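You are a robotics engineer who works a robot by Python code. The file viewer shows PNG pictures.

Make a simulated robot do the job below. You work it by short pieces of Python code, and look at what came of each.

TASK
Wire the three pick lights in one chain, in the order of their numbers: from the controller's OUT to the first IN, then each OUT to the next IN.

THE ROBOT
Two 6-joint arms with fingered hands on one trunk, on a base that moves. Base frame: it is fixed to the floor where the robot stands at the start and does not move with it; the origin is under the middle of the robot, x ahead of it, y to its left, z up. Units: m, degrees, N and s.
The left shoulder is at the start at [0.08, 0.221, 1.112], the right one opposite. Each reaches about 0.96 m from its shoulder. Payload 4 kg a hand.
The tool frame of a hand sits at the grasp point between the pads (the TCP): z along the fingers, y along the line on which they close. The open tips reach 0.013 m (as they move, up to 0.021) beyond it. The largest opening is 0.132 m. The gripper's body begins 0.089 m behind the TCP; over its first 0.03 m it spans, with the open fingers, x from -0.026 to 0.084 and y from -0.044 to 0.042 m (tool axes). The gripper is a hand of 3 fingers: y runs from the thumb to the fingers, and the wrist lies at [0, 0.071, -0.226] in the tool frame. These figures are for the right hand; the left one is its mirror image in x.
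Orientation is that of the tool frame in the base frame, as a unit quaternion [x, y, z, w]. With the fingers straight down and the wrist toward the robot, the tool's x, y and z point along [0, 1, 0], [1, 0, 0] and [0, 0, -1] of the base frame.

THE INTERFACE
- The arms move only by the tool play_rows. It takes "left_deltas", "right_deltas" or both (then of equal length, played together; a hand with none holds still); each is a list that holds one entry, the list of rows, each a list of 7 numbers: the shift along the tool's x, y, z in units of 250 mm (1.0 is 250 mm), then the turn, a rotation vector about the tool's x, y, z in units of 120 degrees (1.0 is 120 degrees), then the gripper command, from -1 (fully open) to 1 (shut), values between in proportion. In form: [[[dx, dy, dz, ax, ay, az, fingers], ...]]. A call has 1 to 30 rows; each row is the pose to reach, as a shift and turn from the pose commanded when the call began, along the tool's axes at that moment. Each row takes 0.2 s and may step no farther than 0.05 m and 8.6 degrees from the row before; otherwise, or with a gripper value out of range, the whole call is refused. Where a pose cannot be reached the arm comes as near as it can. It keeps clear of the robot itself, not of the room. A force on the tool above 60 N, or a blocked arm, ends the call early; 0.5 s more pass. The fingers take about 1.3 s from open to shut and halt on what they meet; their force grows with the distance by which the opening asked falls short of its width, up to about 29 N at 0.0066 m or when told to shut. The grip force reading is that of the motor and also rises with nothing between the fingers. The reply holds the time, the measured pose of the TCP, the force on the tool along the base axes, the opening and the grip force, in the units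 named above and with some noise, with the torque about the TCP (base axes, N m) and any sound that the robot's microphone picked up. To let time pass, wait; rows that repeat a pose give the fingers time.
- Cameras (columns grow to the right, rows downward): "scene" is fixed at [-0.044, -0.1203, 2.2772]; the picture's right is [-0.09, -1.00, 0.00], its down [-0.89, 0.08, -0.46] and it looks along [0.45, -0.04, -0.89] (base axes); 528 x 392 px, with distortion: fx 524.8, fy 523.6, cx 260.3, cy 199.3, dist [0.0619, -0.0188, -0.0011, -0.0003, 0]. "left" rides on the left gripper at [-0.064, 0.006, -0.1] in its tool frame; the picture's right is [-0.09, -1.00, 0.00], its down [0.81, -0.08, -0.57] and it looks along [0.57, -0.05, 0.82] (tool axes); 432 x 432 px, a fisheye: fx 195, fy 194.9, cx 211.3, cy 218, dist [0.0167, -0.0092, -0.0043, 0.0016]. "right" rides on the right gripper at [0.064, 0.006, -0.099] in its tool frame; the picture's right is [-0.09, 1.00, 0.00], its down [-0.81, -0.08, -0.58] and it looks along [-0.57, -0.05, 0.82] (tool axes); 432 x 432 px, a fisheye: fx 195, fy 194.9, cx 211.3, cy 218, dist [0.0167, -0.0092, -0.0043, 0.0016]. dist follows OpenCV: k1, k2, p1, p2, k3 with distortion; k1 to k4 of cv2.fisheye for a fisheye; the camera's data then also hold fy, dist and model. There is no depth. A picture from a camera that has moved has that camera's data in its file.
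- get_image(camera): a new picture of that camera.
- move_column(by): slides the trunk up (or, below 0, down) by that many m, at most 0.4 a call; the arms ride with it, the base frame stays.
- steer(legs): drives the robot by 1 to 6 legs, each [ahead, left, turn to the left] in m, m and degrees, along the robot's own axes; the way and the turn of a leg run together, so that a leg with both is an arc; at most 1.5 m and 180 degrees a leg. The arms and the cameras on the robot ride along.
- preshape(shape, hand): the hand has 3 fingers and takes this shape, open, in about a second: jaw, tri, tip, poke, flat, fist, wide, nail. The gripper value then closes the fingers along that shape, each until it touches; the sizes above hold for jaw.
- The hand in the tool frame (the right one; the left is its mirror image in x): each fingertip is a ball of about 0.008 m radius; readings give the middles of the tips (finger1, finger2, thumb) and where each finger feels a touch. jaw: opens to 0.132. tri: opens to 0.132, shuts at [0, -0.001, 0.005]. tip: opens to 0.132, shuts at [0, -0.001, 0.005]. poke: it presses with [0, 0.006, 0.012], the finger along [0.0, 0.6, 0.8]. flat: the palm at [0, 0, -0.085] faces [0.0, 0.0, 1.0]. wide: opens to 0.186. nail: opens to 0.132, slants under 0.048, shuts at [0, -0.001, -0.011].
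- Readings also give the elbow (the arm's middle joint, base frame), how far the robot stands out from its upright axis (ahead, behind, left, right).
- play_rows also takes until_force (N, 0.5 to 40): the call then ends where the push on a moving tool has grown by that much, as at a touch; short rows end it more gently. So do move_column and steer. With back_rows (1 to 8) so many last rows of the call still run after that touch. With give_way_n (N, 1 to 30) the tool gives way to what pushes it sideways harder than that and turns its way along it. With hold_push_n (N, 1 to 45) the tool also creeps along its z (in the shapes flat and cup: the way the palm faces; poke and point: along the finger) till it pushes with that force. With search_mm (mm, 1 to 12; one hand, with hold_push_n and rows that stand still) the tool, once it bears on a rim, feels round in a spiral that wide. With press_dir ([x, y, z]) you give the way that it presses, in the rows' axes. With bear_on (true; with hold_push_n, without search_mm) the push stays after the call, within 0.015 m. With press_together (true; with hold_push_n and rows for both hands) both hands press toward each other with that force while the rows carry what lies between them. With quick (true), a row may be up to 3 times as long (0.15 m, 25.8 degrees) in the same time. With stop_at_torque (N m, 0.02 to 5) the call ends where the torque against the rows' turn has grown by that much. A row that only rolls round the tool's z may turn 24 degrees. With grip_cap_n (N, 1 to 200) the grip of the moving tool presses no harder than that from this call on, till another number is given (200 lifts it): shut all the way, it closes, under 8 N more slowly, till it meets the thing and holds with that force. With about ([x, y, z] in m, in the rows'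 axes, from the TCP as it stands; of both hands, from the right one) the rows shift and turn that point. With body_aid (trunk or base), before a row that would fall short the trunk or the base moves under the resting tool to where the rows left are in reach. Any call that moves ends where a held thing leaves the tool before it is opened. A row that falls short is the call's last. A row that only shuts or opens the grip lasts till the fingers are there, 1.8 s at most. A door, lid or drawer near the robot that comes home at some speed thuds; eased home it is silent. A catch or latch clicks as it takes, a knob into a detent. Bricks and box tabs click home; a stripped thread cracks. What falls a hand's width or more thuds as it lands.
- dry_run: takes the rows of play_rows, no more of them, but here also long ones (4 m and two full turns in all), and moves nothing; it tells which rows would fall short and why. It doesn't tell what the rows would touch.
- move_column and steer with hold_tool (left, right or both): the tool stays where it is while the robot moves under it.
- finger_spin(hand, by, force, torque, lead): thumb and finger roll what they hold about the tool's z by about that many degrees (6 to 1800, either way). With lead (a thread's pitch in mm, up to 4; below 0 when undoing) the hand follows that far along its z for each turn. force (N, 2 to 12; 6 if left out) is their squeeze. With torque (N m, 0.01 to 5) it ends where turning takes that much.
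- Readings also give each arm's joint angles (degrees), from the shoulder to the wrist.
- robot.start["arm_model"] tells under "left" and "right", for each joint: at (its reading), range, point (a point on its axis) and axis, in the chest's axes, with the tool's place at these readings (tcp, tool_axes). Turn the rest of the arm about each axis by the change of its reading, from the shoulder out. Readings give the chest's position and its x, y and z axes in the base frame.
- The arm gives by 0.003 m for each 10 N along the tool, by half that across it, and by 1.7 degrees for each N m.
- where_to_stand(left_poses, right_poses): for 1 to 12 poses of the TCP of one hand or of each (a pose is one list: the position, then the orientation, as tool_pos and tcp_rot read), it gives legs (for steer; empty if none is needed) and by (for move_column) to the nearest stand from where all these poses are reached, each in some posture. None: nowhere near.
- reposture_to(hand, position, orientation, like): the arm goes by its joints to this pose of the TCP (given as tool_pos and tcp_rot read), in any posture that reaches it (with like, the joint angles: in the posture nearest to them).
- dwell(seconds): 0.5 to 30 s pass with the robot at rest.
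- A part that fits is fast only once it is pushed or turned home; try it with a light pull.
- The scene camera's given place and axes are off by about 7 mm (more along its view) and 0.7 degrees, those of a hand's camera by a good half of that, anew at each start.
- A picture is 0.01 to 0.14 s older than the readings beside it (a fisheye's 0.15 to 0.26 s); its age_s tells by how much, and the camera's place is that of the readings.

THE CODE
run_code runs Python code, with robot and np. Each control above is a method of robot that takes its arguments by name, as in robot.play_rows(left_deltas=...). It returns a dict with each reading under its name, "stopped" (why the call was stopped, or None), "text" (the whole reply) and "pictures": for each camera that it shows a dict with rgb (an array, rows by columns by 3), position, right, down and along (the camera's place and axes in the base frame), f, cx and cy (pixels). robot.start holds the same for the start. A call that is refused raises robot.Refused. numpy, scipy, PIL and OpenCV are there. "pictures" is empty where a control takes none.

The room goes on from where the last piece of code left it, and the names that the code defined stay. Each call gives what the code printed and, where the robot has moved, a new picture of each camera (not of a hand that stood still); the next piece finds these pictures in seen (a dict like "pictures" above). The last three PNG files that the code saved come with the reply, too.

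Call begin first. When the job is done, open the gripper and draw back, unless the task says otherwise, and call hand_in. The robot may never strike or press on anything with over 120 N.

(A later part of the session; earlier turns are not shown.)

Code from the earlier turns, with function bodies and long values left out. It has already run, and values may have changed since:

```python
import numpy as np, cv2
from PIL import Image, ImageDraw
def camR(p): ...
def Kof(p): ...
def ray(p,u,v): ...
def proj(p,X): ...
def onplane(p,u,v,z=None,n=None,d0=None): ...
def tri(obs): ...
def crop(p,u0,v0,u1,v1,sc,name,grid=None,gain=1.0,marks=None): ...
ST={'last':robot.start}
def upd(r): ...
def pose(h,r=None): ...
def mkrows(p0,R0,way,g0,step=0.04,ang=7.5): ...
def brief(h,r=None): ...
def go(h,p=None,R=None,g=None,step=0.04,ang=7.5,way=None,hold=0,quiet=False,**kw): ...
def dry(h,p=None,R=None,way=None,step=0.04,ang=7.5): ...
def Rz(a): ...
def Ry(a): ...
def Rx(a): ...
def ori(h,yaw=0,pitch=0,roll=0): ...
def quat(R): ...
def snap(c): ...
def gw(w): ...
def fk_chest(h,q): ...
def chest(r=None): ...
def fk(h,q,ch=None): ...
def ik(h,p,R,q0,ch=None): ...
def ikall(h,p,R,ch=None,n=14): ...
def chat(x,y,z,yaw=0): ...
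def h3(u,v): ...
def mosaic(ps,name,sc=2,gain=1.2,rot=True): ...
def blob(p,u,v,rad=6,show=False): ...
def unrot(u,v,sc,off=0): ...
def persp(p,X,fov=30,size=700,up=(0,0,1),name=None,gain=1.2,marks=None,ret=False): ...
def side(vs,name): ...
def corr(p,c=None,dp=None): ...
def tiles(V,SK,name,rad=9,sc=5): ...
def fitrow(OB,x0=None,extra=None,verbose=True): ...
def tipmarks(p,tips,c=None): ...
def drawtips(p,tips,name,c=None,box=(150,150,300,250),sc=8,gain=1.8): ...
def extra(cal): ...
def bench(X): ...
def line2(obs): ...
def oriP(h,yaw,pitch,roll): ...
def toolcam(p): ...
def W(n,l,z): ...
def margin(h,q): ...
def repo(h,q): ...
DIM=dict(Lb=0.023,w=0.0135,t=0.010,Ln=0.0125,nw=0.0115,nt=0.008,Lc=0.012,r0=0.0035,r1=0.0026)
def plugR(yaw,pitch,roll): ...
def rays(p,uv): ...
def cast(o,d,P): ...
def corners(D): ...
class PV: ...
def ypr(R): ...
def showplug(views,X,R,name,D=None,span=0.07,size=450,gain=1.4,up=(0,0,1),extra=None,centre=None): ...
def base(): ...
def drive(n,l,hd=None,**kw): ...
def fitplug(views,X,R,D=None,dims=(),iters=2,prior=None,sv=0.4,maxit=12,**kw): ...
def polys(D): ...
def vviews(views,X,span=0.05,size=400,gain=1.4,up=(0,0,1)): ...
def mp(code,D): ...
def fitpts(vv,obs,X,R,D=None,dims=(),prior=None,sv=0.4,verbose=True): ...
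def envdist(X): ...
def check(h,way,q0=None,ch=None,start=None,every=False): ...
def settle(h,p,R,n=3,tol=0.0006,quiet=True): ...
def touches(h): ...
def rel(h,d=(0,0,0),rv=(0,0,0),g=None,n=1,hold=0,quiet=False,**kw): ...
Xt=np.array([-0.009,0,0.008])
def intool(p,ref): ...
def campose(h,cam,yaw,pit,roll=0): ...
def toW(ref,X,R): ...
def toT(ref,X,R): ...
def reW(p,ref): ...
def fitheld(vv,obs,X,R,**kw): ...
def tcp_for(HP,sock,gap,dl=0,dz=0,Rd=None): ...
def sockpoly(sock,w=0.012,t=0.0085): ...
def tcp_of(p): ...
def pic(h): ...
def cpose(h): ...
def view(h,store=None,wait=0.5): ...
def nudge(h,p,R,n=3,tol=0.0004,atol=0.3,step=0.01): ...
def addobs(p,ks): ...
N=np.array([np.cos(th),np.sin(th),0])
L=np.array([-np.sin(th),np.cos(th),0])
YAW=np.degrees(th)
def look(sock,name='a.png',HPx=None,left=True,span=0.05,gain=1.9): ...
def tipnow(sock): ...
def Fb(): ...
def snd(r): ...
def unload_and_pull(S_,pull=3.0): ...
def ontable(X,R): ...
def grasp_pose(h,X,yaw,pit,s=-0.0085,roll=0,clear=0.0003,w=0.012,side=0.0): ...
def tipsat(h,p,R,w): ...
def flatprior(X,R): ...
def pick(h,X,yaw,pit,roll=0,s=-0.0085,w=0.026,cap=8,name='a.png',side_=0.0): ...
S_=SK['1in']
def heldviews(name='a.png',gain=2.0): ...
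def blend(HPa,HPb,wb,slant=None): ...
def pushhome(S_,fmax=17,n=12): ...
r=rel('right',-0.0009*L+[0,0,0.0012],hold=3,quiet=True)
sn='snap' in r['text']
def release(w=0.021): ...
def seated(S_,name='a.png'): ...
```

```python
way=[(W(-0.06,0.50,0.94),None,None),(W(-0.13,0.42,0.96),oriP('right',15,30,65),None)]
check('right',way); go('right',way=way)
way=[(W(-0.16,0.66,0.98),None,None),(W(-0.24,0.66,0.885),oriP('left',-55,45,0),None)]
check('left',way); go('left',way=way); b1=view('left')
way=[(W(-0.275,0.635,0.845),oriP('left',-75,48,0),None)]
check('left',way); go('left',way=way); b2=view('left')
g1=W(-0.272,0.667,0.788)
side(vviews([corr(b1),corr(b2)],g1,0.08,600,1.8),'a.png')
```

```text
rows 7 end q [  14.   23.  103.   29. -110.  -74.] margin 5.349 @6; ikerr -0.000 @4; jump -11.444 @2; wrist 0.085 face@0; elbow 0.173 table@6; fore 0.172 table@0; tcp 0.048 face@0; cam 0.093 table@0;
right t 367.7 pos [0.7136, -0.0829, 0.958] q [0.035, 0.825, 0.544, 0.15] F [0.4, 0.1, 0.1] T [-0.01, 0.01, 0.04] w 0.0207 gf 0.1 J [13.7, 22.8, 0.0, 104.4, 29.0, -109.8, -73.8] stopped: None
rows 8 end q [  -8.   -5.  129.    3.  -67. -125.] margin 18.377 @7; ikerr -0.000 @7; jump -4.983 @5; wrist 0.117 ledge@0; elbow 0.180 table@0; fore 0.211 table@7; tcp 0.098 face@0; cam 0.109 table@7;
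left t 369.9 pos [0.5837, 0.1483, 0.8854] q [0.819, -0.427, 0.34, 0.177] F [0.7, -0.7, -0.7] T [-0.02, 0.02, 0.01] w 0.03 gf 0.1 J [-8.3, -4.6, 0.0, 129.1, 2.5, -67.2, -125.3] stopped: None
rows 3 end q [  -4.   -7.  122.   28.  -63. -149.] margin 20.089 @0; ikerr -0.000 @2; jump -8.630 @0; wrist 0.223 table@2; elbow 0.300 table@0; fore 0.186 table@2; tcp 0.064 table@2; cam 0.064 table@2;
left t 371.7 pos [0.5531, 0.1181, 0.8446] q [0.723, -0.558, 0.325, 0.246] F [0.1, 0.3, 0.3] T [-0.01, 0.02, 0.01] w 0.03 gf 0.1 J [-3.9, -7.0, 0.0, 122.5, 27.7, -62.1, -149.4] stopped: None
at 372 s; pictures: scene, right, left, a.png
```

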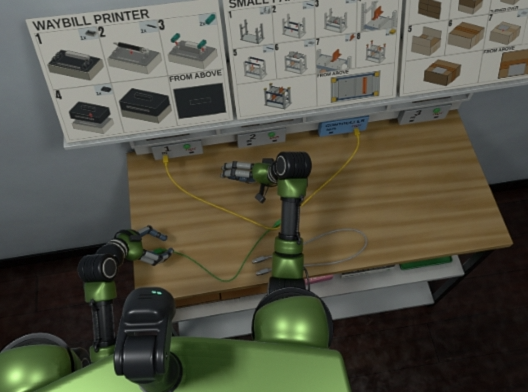

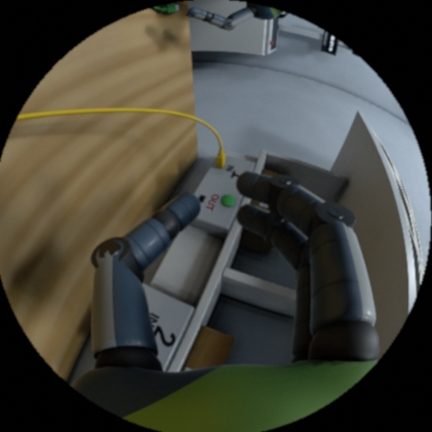

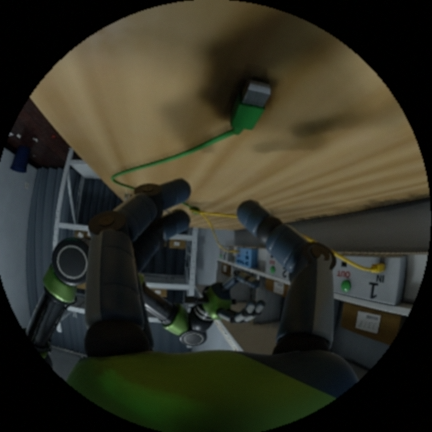

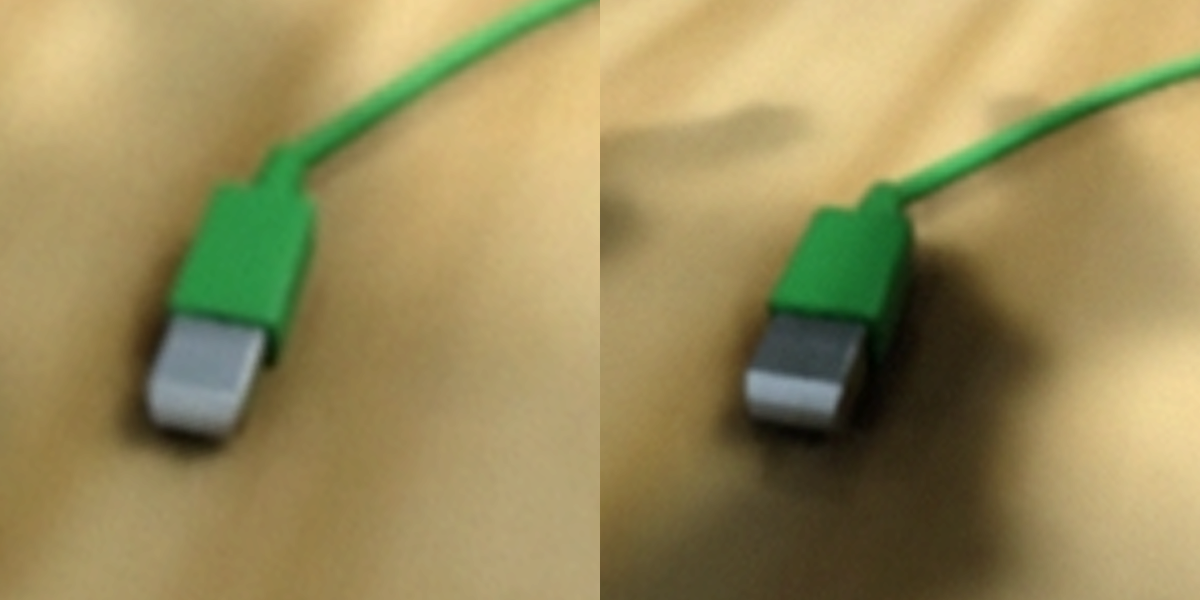

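```python
vv=vviews([corr(b1),corr(b2)],g1,0.08,600)
# flat: w points to the plug's left (picture right), t up
obs=[{'bf-+':(167,303),'bf++':(276,320),'br-+':(220,184),'br++':(316,198),'bf+-':(274,366),'nf-+':(146,378),'nf++':(240,394)},
{'bf-+':(168,303),'bf++':(280,318),'br-+':(220,208),'br++':(314,220),'bf+-':(278,362),'nf-+':(146,368),'nf++':(244,381)}]
G1=fitpts(vv,obs,g1,plugR(110,0,0),sv=0.8,prior=ontable)[:2]; print(bench(G1[0]))
y1=ypr(G1[1])[0]
wayL=[(W(-0.275,0.70,0.88),None,None),(W(-0.27,0.80,0.87),oriP('left',-75,50,0),None)]
check('left',wayL)
pg,Rg=grasp_pose('right',G1[0],y1,2,w=0.013)
wayR=[(W(-0.22,0.55,0.92),oriP('right',55,25,35),gw(0.03)),(pg+[0,-0.01,0.04],Rg,None),(pg+[0,0,0.02],Rg,None)]
q=check('right',wayR+[(pg,Rg,None)])
pn=W(-0.27,0.645,0.815)
check('right',[(pg+[0,0,0.02],Rg,None),(pn+[0,0,0.015],oriP('right',75,2,70),None),(pn,oriP('right',75,2,55),None)],q0=q,start=(pg,Rg))
```

```text
X [0.5598 0.1528 0.788 ] ypr [101.6   3.5   1.9] {} rms mm 0.63 sd mm [0.8 1.3 0.7] sd deg [1.  1.  0.5] dv [-0.1 -1.7  0.2 -0.2]
[-0.2647  0.6675  0.788 ]
rows 5 end q [  25.    0.  118.   49.  -80. -168.] margin 4.459 @4; ikerr -0.000 @4; jump -6.127 @0; wrist 0.248 table@0; elbow 0.275 table@4; fore 0.203 table@0; tcp 0.081 table@0; cam 0.093 table@0;
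rows 19 end q [ -38.   14.  102.  -19.  -80. -150.] margin 2.586 @6; ikerr -0.000 @1; jump -5.438 @8; wrist 0.108 ledge@2; elbow 0.172 table@4; fore 0.189 table@18; tcp 0.014 table@18; cam 0.100 table@18;
rows 13 end q [ -22.   36.   64.   12. -110. -133.] margin 3.921 @10; ikerr -0.000 @9; jump -9.890 @11; wrist 0.095 face@10; elbow 0.186 table@4; fore 0.188 ledge@10; tcp 0.034 table@12; cam 0.059 table@10;
at 372 s; pictures: none, as the robot has not moved
```

```python
go('left',way=[(W(-0.275,0.70,0.87),None,None),(W(-0.27,0.79,0.86),oriP('left',-72,50,0),None)])
r=upd(robot.move_column(by=0.05,hold_tool='both')); print(r['chest position'],r['stopped'])
check('right',wayR+[(pg,Rg,None)])
go('right',way=wayR); go('right',*wayR[-1][:2]); a=view('right')
showplug([corr(a)],*G1,'a.png',span=0.07,size=600,gain=1.8,extra=[tipsat('right',pg,Rg,0.028)])
```

```text
left t 373.8 pos [0.5457, 0.2736, 0.8593] q [0.734, -0.531, 0.341, 0.251] F [1.0, 0.8, -0.2] T [0.0, 0.01, -0.01] w 0.03 gf 0.0 J [23.1, -2.5, 0.0, 119.7, 45.9, -76.4, -165.5] stopped: None
[0.0667, 0.0231, 1.308] None
rows 19 end q [ -38.   12.   96.  -19.  -73. -148.] margin 9.738 @6; ikerr -0.000 @18; jump -5.025 @8; wrist 0.108 ledge@2; elbow 0.215 table@3; fore 0.203 table@18; tcp 0.014 table@18; cam 0.100 table@18;
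right t 379.9 pos [0.563, 0.1428, 0.8142] q [0.775, -0.632, -0.01, -0.009] F [-0.4, -0.5, -0.2] T [0.0, 0.01, 0.0] w 0.03 gf 0.0 J [-38.0, 12.4, 0.0, 99.3, -19.6, -76.3, -148.7] stopped: None
right t 380.5 pos [0.5618, 0.1436, 0.8165] q [0.775, -0.631, -0.012, -0.013] F [0.4, 0.1, -0.3] T [-0.01, 0.01, -0.03] w 0.03 gf 0.0 J [-38.0, 12.3, 0.0, 99.6, -19.3, -76.3, -148.6] stopped: None
at 381 s; pictures: scene, right, left, a.png
```

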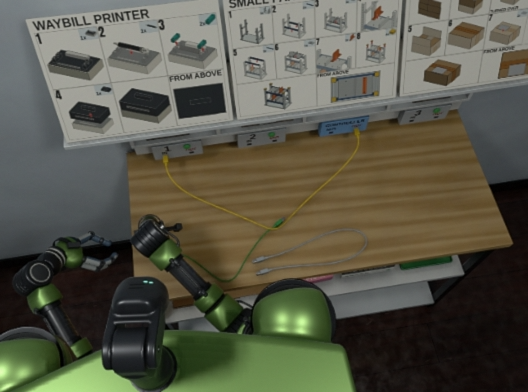

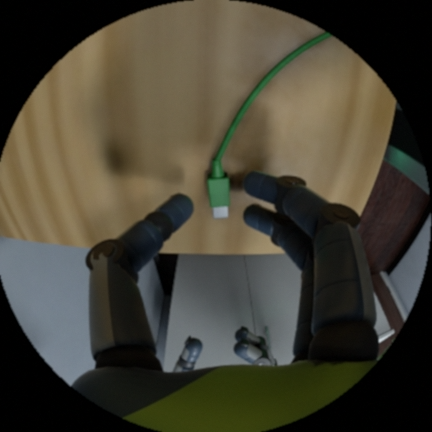

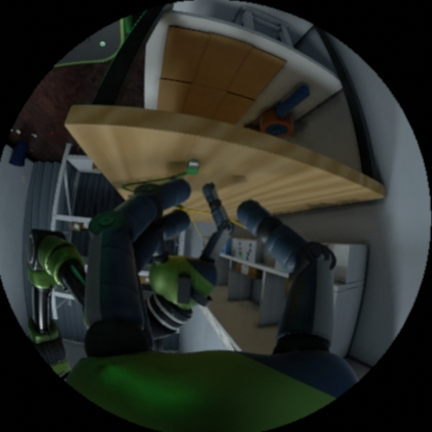

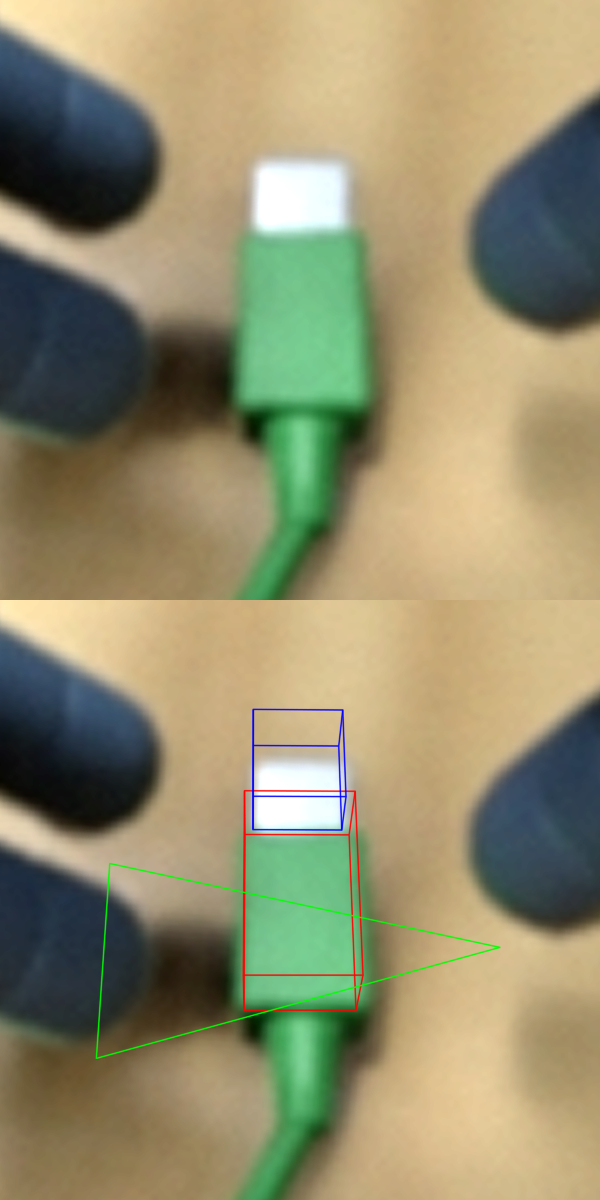

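```python
vv=vviews([corr(a)],G1[0],0.07,600)
G1=fitpts(vv,[{'bf++':(240,232),'bf-+':(364,230),'br++':(232,410),'br-+':(374,408)}],G1[0],plugR(101.6,0,0),sv=0.01,prior=lambda X,R:ontable(X,R)+[np.degrees(np.arcsin(R[2,0]))/.3,np.degrees(np.arcsin(R[2,1]))/.3])[:2]
b1=pick('right',G1[0],101.6,0,roll=-2,s=-0.0005,w=0.026)
if ST['last']['right_tool_pos'][2]<0.799:
    rel('right',g=1.0,hold=4,grip_cap_n=6); touches('right'); b2=view('right')
    rel('right',[0,0,0.008],n=2,hold=2); touches('right'); b3=view('right')
    side(vviews([toolcam(b1),toolcam(b2),toolcam(b3)],np.array([0,0,0.008]),0.06,500,1.8,up=(0,0,-1)),'a.png')
```

```text
X [0.561  0.1486 0.7865] ypr [101.5  -0.1 180. ] {} rms mm 0.75 sd mm [0.5 0.3 0.5] sd deg [0.3 0.3 1.5] dv [0. 0.]
right t 384.8 pos [0.5605, 0.1468, 0.7969] q [0.773, -0.635, 0.013, -0.012] F [-0.4, 0.8, -0.1] T [0.01, 0.0, 0.01] w 0.0269 gf 0.1 J [-39.7, 11.5, 0.0, 96.7, -23.4, -73.0, -146.0] stopped: stopped in row 8 (right hand): the force on the tool changed by as much as was asked; the commanded pose now lies on the row's line, as far along as the tool got
planned [0.5607 0.1481 0.7956]
{'right_gripper_width': 0.0269, 'right_finger_force': 0.1, 'right_fingertips': [[0.0121, 0.0214, 0.0052], [-0.0119, 0.0207, 0.0049], [0.0002, -0.0217, 0.0042]]} {}
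right t 386.9 pos [0.5604, 0.1477, 0.7962] q [0.772, -0.635, 0.013, -0.013] F [0.6, -0.4, 0.2] T [0.01, -0.02, 0.02] w 0.011 gf 6.6 J [-39.8, 11.6, 0.0, 96.6, -23.5, -72.9, -146.0] stopped: None
{'right_gripper_width': 0.011, 'right_finger_force': 6.6, 'right_fingertips': [[0.0124, 0.0135, 0.0047], [-0.0119, 0.0114, 0.0057], [0.0002, -0.0141, 0.0039]], 'right_touch': [[0.0112, 0.0072, 0.0065], [-0.0112, 0.0065, 0.006], [-0.0003, -0.009, 0.004]]} {}
right t 388.3 pos [0.5612, 0.148, 0.8031] q [0.773, -0.635, 0.013, -0.012] F [0.2, 0.4, -0.5] T [0.01, 0.01, 0.02] w 0.011 gf 6.0 J [-39.7, 11.8, 0.0, 97.6, -23.3, -74.1, -146.5] stopped: None
{'right_gripper_width': 0.011, 'right_finger_force': 6.0, 'right_fingertips': [[0.0124, 0.0135, 0.0047], [-0.0119, 0.0114, 0.0057], [0.0002, -0.0141, 0.0039]], 'right_touch': [[0.012, 0.0066, 0.0065], [-0.0111, 0.0063, 0.006], [-0.0004, -0.0092, 0.0039]]} {}
at 389 s; pictures: scene, right, a.png
```

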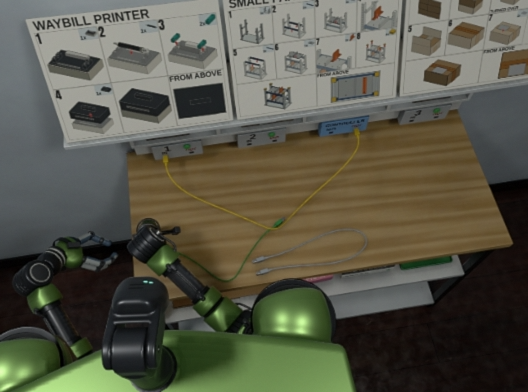

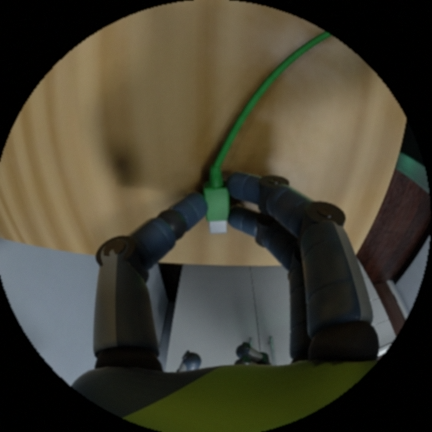

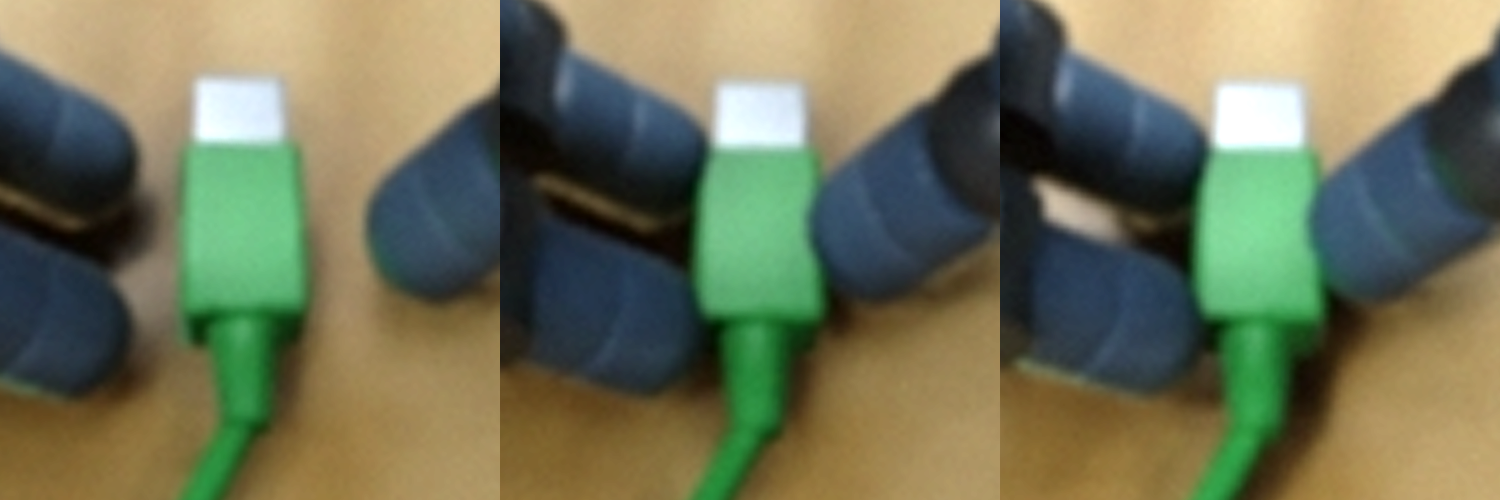

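```python
pn=W(-0.28,0.668,0.83)
way=[(pose('right')[0]+[0,0,0.015],None,None),(pn,oriP('right',85,0,72),None)]
check('right',way+[(pn-[0,0,0.02],oriP('right',85,0,58),None)])
go('right',way=way,step=0.02,ang=6,until_force=4); touches('right')
b=view('left'); a=pic('right')
side(vviews([corr(b)],pose('right')[0],0.16,700,1.8)+vviews([corr(a)],pose('right')[0],0.12,700,1.8),'a.png')
```

```text
rows 14 end q [ -26.   44.   40.   11.  -98. -143.] margin 10.135 @11; ikerr -0.069 @11; jump -19.859 @13; wrist 0.089 face@11; elbow 0.229 table@3; fore 0.147 ledge@11; tcp 0.029 table@13; cam 0.057 table@11;
right t 392.8 pos [0.5469, 0.1516, 0.8279] q [-0.57, 0.608, 0.407, -0.373] F [-1.0, -0.5, -0.3] T [-0.01, 0.01, 0.02] w 0.0109 gf 6.1 J [-24.5, 58.2, 0.0, 10.5, 15.2, -91.1, -148.6] stopped: None
{'right_gripper_width': 0.0109, 'right_finger_force': 6.1, 'right_fingertips': [[0.0124, 0.0135, 0.0047], [-0.0119, 0.0114, 0.0057], [0.0002, -0.0141, 0.0039]], 'right_touch': [[0.0112, 0.0071, 0.0058], [-0.011, 0.0064, 0.0054], [0.0, -0.0095, 0.0041]]} {}
at 393 s; pictures: scene, right, a.png
```

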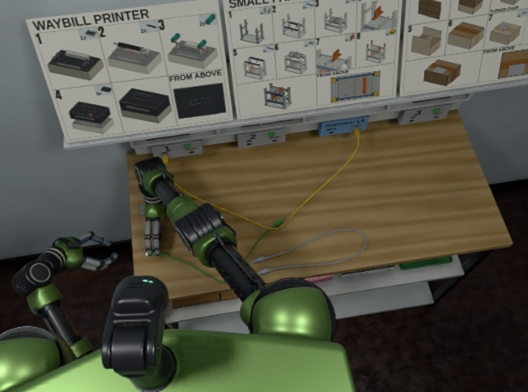

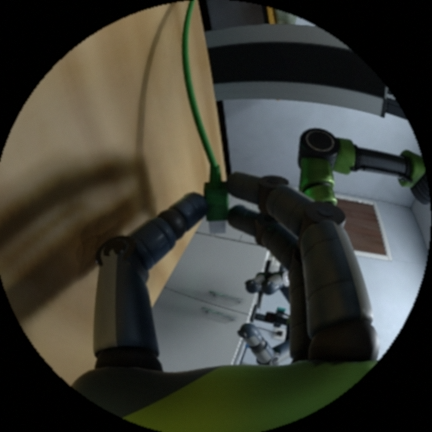

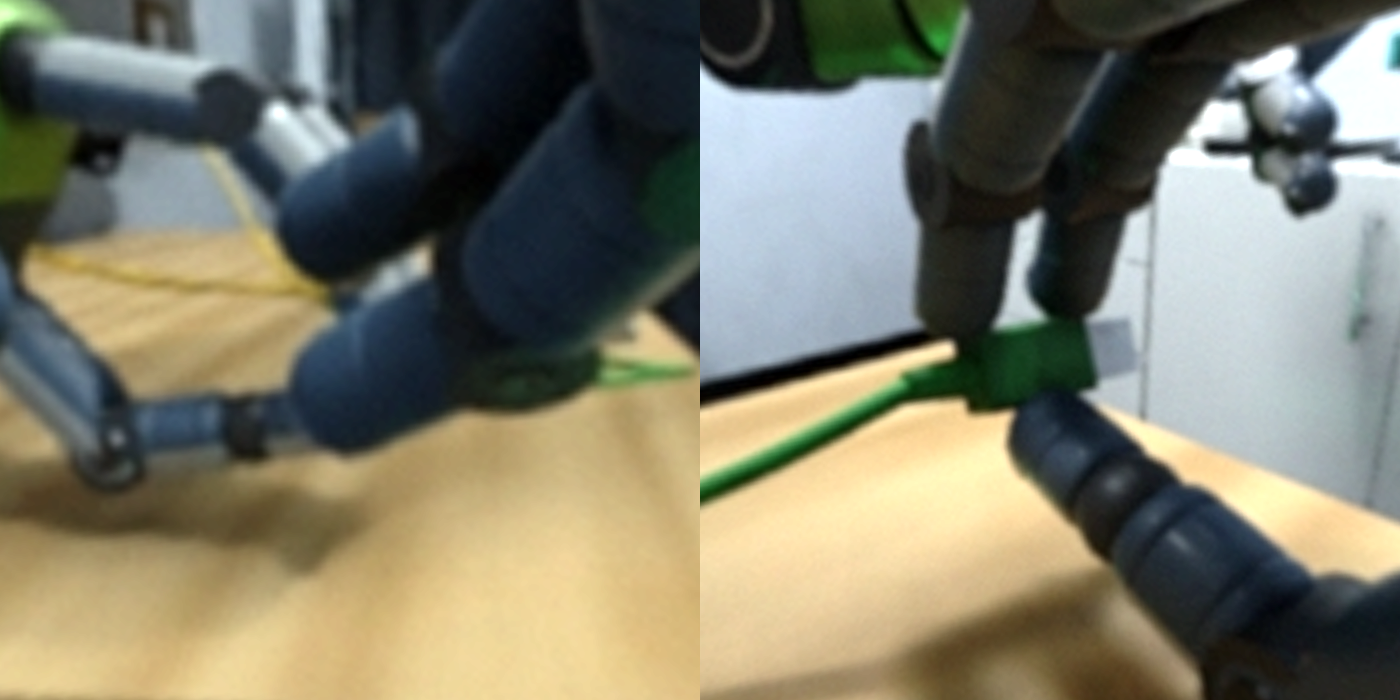

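```python
R58=oriP('right',85,0,58)
go('right',pn-[0,0,0.008],R58,step=0.01,ang=4,hold=1)
rel('right',[0,0,-0.02],n=10,until_force=1.8); touches('right')
a=view('right'); b=pic('left')
side(vviews([corr(b)],pose('right')[0],0.16,700,1.8)+vviews([corr(a)],pose('right')[0],0.12,700,1.8),'a.png')
```

```text
right t 394.5 pos [0.5425, 0.1518, 0.8234] q [-0.592, 0.644, 0.357, -0.327] F [0.1, 0.2, -1.3] T [0.01, -0.03, 0.02] w 0.0109 gf 6.2 J [-25.9, 41.6, 0.0, 46.6, 10.9, -102.2, -142.4] stopped: None
right t 397.2 pos [0.5446, 0.1511, 0.808] q [-0.592, 0.644, 0.357, -0.326] F [-0.3, -0.1, 0.0] T [-0.01, -0.07, -0.02] w 0.0105 gf 5.7 J [-25.9, 42.5, 0.0, 42.3, 10.8, -98.8, -143.1] stopped: stopped in row 10 (right hand): the force on the tool changed by as much as was asked; the commanded pose now lies on the row's line, as far along as the tool got
{'right_gripper_width': 0.0105, 'right_finger_force': 5.7, 'right_fingertips': [[0.0124, 0.0135, 0.0047], [-0.0119, 0.0114, 0.0057], [0.0002, -0.0141, 0.0039]], 'right_touch': [[0.0114, 0.0067, 0.0041], [-0.0102, 0.0061, 0.0059], [-0.0003, -0.0089, 0.0043]]} {}
at 398 s; pictures: scene, right, a.png
```

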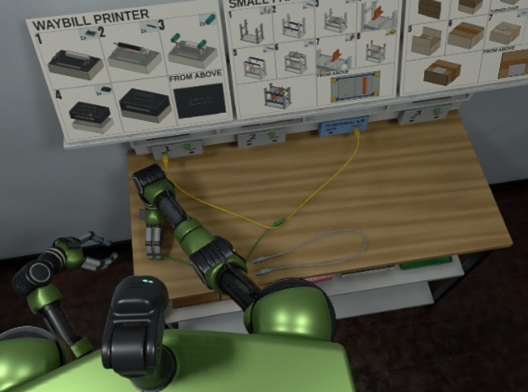

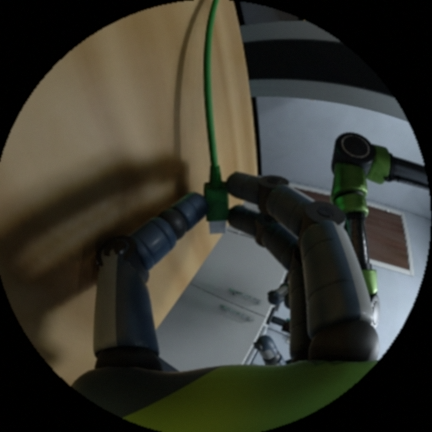

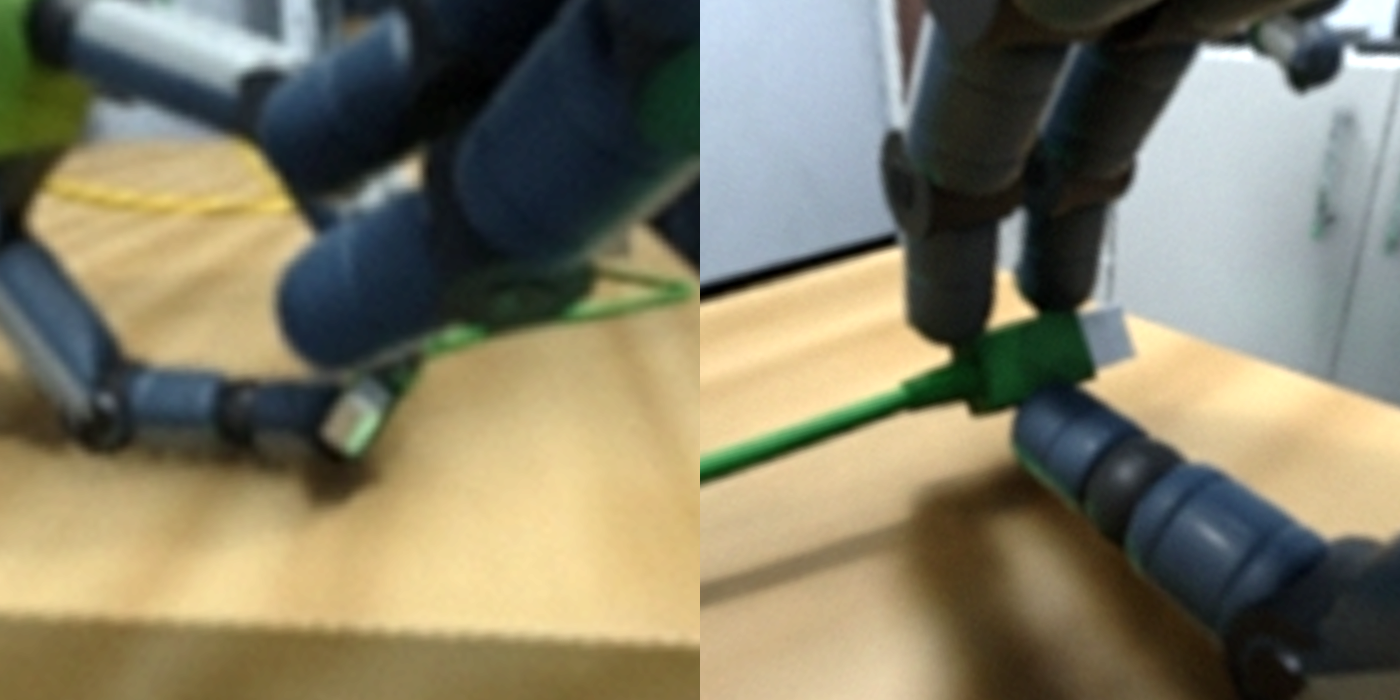

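```python
Rc=pose('right')[1]
rel('right',Rc@[0,0.003,0],quiet=True)
r=rel('right',Rc@[0,0.002,0],g=gw(0.021),hold=3); snd(r); touches('right'); b1=view('left'); a1=pic('right')
r=rel('right',Rc@[0,0,-0.02]+[0,0,0.002],n=5); snd(r); b2=view('left'); a2=pic('right')
side(vviews([corr(b1),corr(b2),corr(a2)],W(-0.29,0.668,0.795),0.09,500,1.8),'a.png')
```

```text
right t 399.3 pos [0.5407, 0.1504, 0.8118] q [-0.592, 0.644, 0.358, -0.326] F [0.0, 0.5, 0.1] T [0.03, 0.0, -0.01] w 0.0194 gf 0.0 J [-26.1, 41.7, 0.0, 44.3, 10.9, -100.0, -142.7] stopped: None
{'right_gripper_width': 0.0194, 'right_finger_force': 0.0, 'right_fingertips': [[0.0122, 0.0179, 0.0057], [-0.0122, 0.0177, 0.0056], [0.0004, -0.0199, 0.0038]]} {}
right t 401.3 pos [0.5563, 0.1501, 0.8232] q [-0.592, 0.644, 0.358, -0.326] F [-0.2, -0.4, 0.5] T [0.0, 0.0, -0.01] w 0.0194 gf 0.0 J [-25.2, 45.0, 0.0, 40.3, 10.7, -99.6, -143.7] stopped: None
at 402 s; pictures: scene, right, a.png
```

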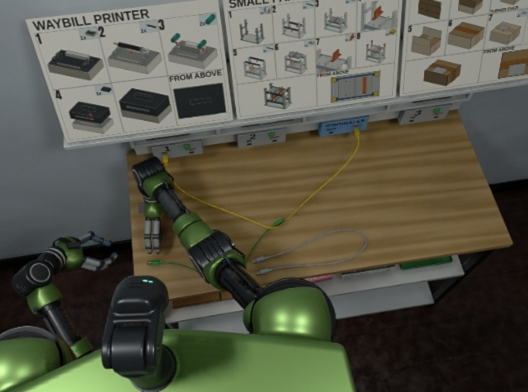

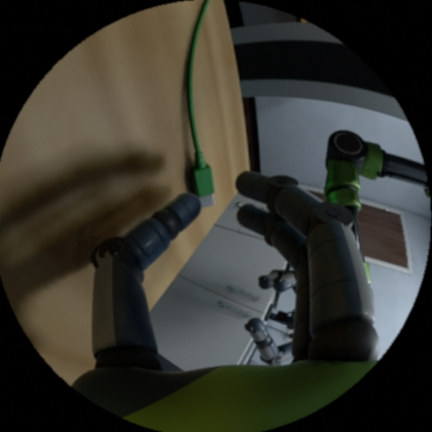

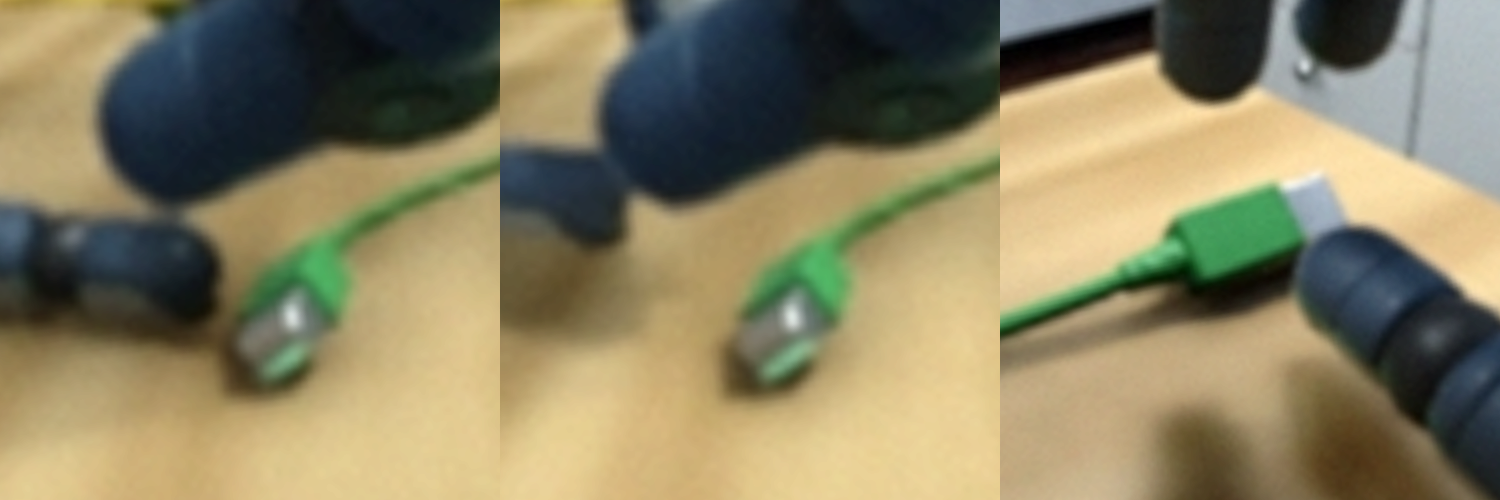

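```python
g1=tri([(corr(b2),*proj(corr(b2),ray(vviews([corr(b2)],W(-0.29,0.668,0.795),0.09,500)[0],298,292)[0]+0.2*ray(vviews([corr(b2)],W(-0.29,0.668,0.795),0.09,500)[0],298,292)[1])[0]),(corr(a2),203,181)]); print(g1); g1=g1[0]; g1[2]=0.79
pg,Rg=grasp_pose('right',g1,90,8,roll=-3)
way=[(pose('right')[0]+[0,0,0.012],None,None),(pg+[0,0,0.028],Rg,gw(0.032)),(pg+[0,0,0.022],Rg,None)]
check('right',way+[(pg,Rg,None)]); go('right',way=way,ang=6); a=view('right'); b=pic('left')
vs=[corr(a),corr(b),corr(a2)]
showplug(vs,g1,plugR(90,0,48),'a.png',span=0.06,size=520,gain=1.8)
```

```text
(array([0.5244, 0.1561, 0.7898]), [0.0009308110463005006, 0.0009308110463007047])
rows 12 end q [ -42.    6.  104.  -27.  -75. -130.] margin 12.100 @1; ikerr -0.000 @4; jump -13.864 @1; wrist 0.111 ledge@2; elbow 0.227 table@5; fore 0.160 ledge@0; tcp 0.016 table@11; cam 0.084 table@0;
right t 404.9 pos [0.5241, 0.1469, 0.8188] q [0.709, -0.702, -0.029, -0.067] F [-0.3, -0.4, -0.7] T [-0.04, 0.02, 0.04] w 0.0303 gf 0.1 J [-42.3, 6.2, 0.0, 107.0, -26.5, -77.9, -132.3] stopped: None
at 405 s; pictures: scene, right, a.png
```

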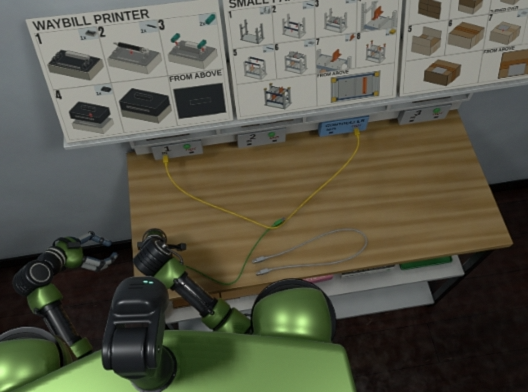

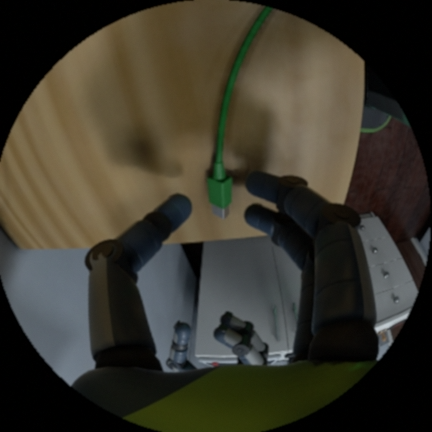

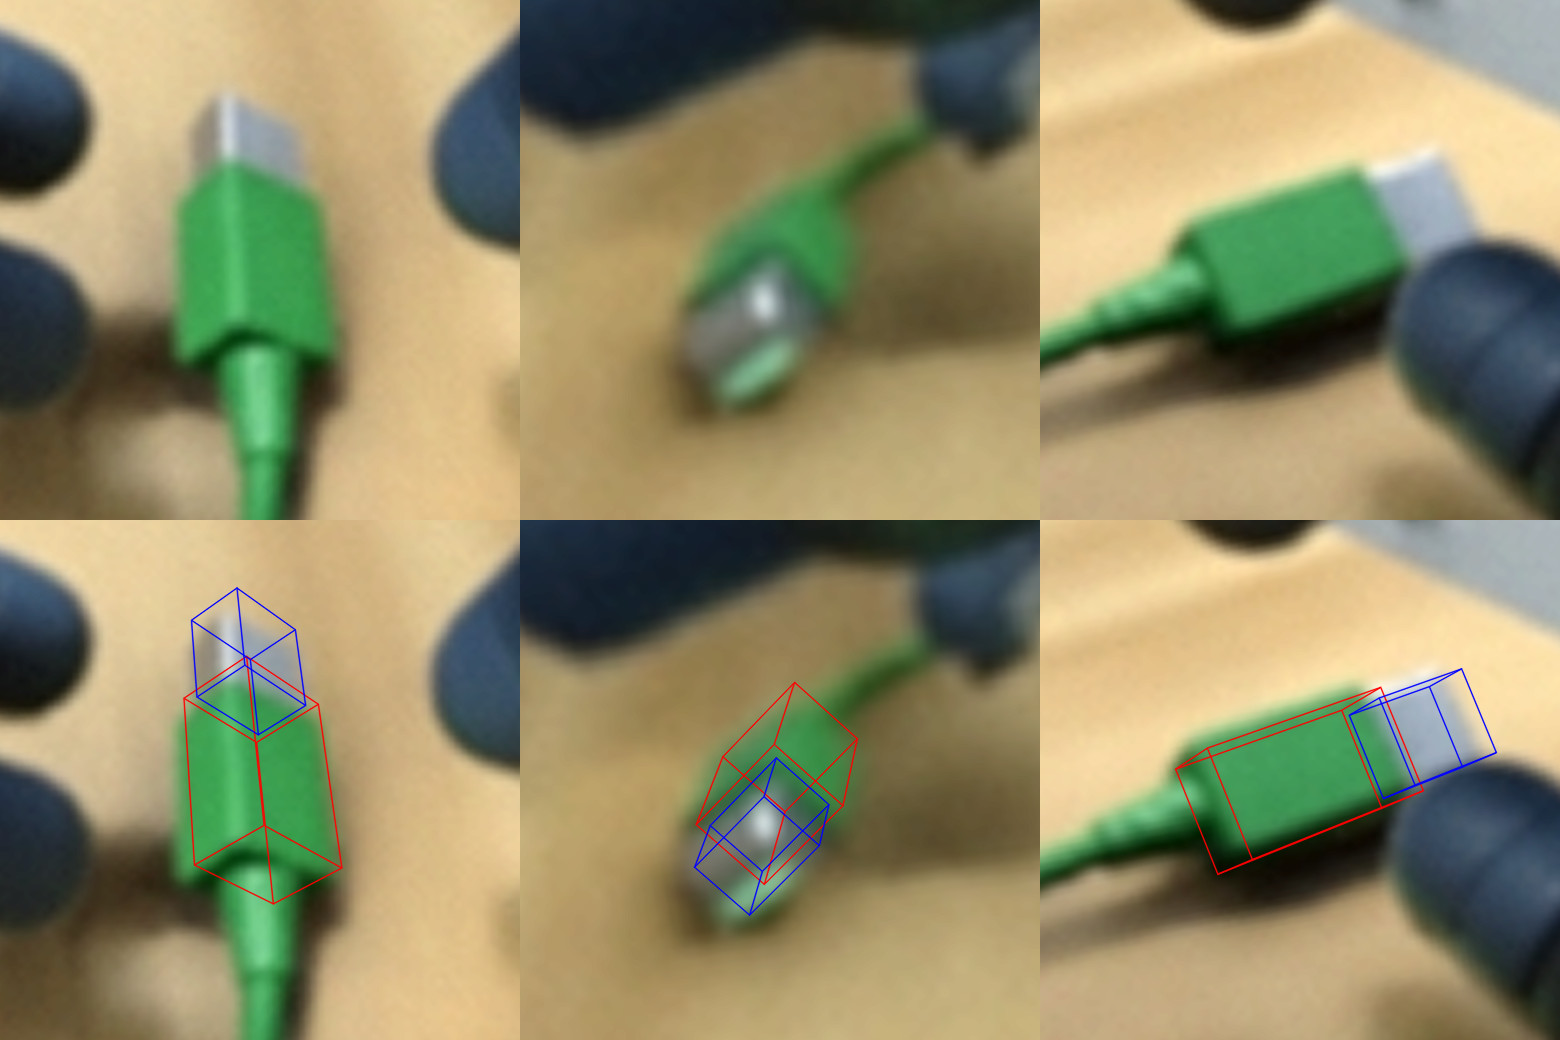

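```python
DIM0=dict(DIM); DIM.update(w=0.0143,t=0.0107)
vv=vviews(vs,g1,0.06,520)
obs=[{'bf++':(230,160),'br++':(243,326),'bf+-':(177,207),'br+-':(176,364),'bf-+':(322,202),'br-+':(336,362)},
{'bf++':(258,245),'bf+-':(325,305),'bf-+':(168,308)},
{'bf++':(322,170),'br++':(152,225),'bf-+':(367,268),'br-+':(193,335)}]
G1=fitpts(vv,obs,g1,plugR(90,0,40),sv=0.8,prior=ontable)[:2]
y1=ypr(G1[1])[0]; rt=Rz(y1)@[0,-1,0]; a_=Rz(y1)@[1,0,0]
b1=pick('right',G1[0],y1,-1,roll=-4,w=0.028,side_=-0.004); l1=pic('left')
side(vviews([toolcam(b1)],Xt,0.06,500,2.0,up=(0,0,-1))+vviews([corr(l1)],G1[0],0.07,500,1.8),'a.png')
```

```text
X [0.5236 0.155  0.7889] ypr [88.3 -1.8 40.4] {} rms mm 0.47 sd mm [0.6 0.8 0.6] sd deg [1.  1.  0.7] dv [ 0.   0.9 -1.   0.5 -0.4 -0.3]
right t 409.5 pos [0.526, 0.147, 0.7959] q [-0.695, 0.719, -0.029, 0.018] F [0.6, 1.2, 0.1] T [0.01, -0.01, -0.01] w 0.0287 gf 0.1 J [-45.5, 9.5, 0.0, 98.9, -34.7, -80.9, -129.9] stopped: stopped in row 9 (right hand): the force on the tool changed by as much as was asked; the commanded pose now lies on the row's line, as far along as the tool got
planned [0.5268 0.1465 0.7963]
{'right_gripper_width': 0.0287, 'right_finger_force': 0.1, 'right_fingertips': [[0.0122, 0.0213, 0.005], [-0.0115, 0.0216, 0.0055], [-0.0007, -0.0226, 0.0037]]} {}
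at 410 s; pictures: scene, right, a.png
```

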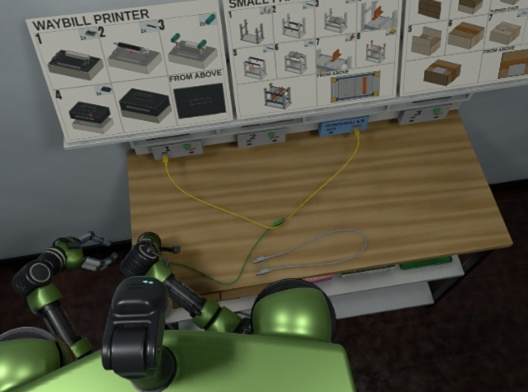

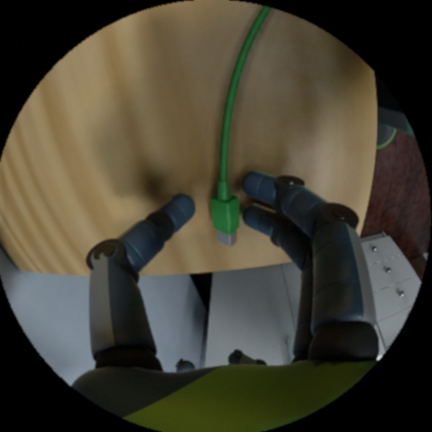

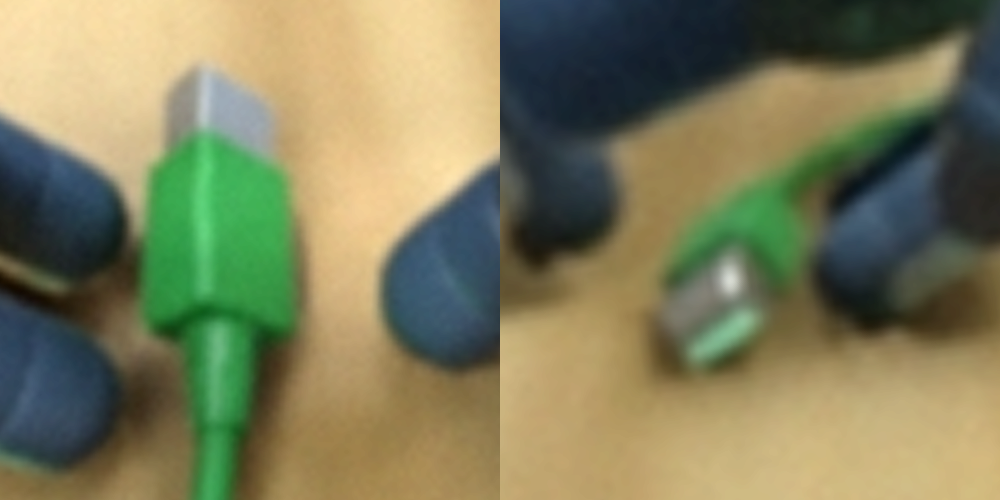

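```python
ims=[];ims2=[]
for d,u in [(0.003,0.0003),(0.0025,0.0015),(0.0025,0.001)]:
    rel('right',d*rt+[0,0,u],n=2,hold=2,quiet=True); a=view('right'); l=pic('left')
    ims+=vviews([toolcam(a)],Xt,0.06,450,2.0,up=(0,0,-1)); ims2+=vviews([corr(l)],G1[0],0.07,450,1.8)
Image.fromarray(np.vstack([np.hstack([v['rgb'] for v in ims]),np.hstack([v['rgb'] for v in ims2])])).save('a.png'); brief('right'); touches('right')
```

```text
right t 414.2 pos [0.5347, 0.1465, 0.7992] q [-0.695, 0.718, -0.029, 0.018] F [-0.6, 0.7, 0.1] T [0.02, -0.01, -0.01] w 0.029 gf 0.0 J [-44.7, 10.3, 0.0, 98.4, -34.4, -80.6, -130.7] stopped: None
{'right_gripper_width': 0.029, 'right_finger_force': 0.0, 'right_fingertips': [[0.0122, 0.0213, 0.005], [-0.0115, 0.0216, 0.0055], [-0.0007, -0.0226, 0.0037]]} {}
at 414 s; pictures: scene, right, a.png
```

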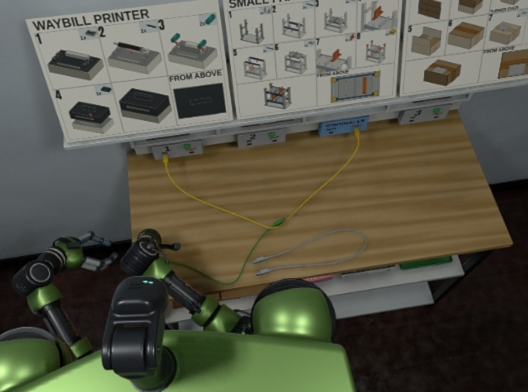

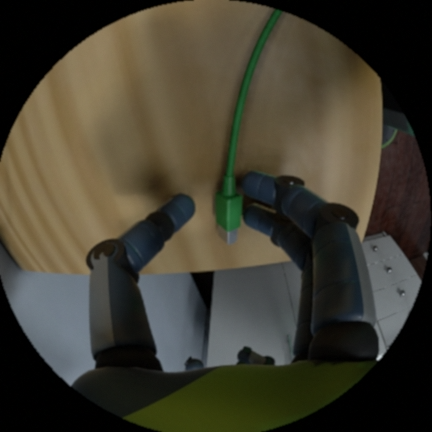

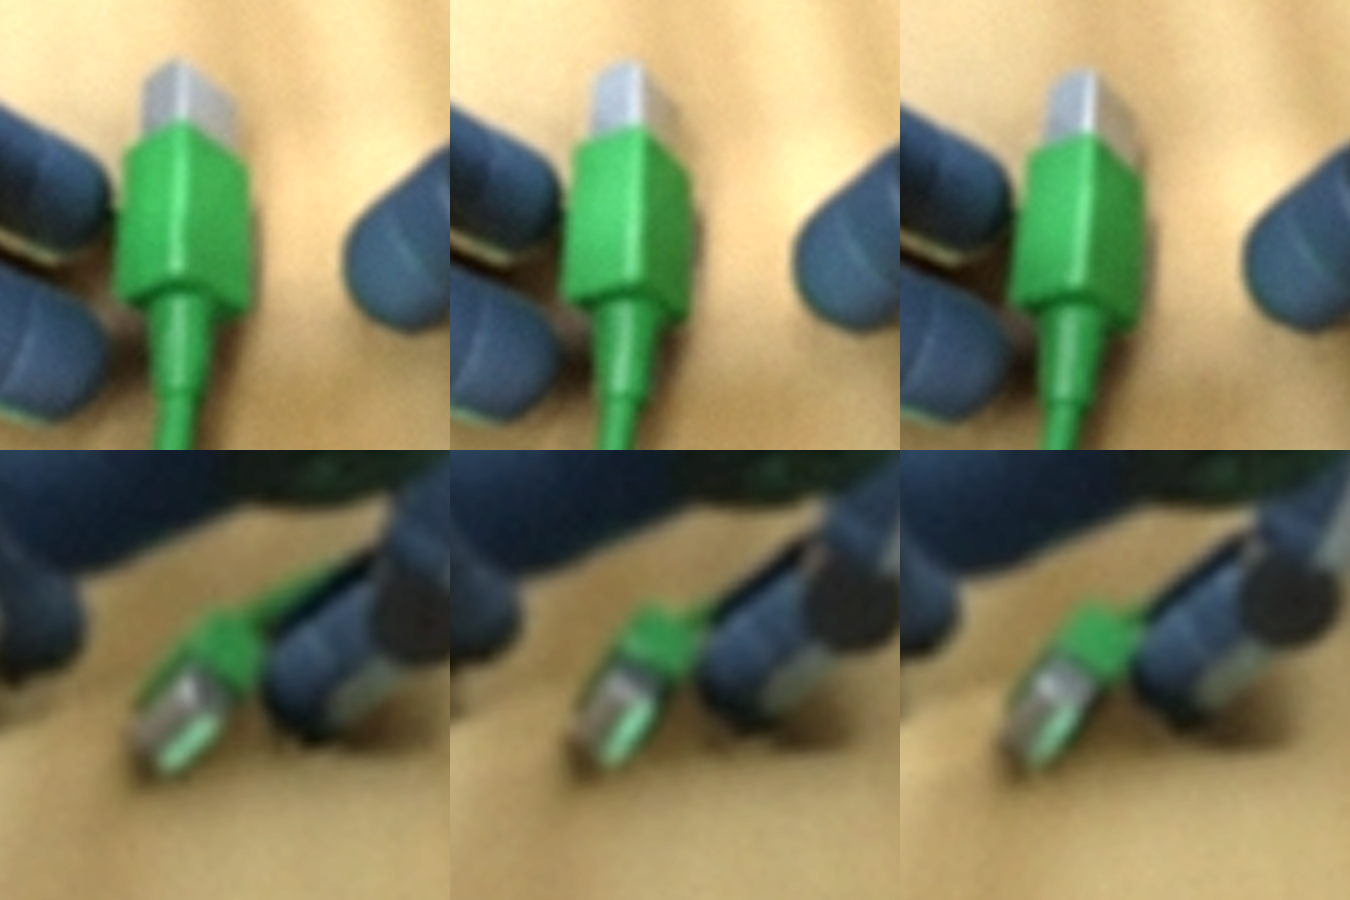

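```python
rel('right',[0,0,-0.004],n=4,until_force=1.8); 
rel('right',g=1.0,hold=5,grip_cap_n=6); touches('right')
a=view('right'); l=pic('left')
side(vviews([toolcam(a)],Xt,0.06,500,2.0,up=(0,0,-1))+vviews([corr(l)],pose('right')[0],0.07,500,1.8),'a.png')
```

```text
right t 415.2 pos [0.5349, 0.1469, 0.7969] q [-0.695, 0.718, -0.029, 0.017] F [-0.1, -0.2, 1.2] T [0.02, 0.03, 0.0] w 0.029 gf 0.1 J [-44.7, 10.3, 0.0, 97.8, -34.5, -80.2, -130.4] stopped: None
right t 417.6 pos [0.5362, 0.1459, 0.7944] q [-0.695, 0.718, -0.029, 0.018] F [0.3, -0.5, 0.3] T [-0.03, 0.01, 0.0] w 0.0093 gf 6.3 J [-44.7, 10.3, 0.0, 97.7, -34.5, -80.1, -130.3] stopped: None
{'right_gripper_width': 0.0093, 'right_finger_force': 6.3, 'right_fingertips': [[0.0118, 0.0096, 0.0052], [-0.012, 0.011, 0.0048], [0.0, -0.0134, 0.0037]], 'right_touch': [[0.0099, 0.0037, 0.006], [-0.0109, 0.005, 0.0049], [0.0003, -0.0065, 0.0039]]} {}
at 418 s; pictures: scene, right, a.png
```

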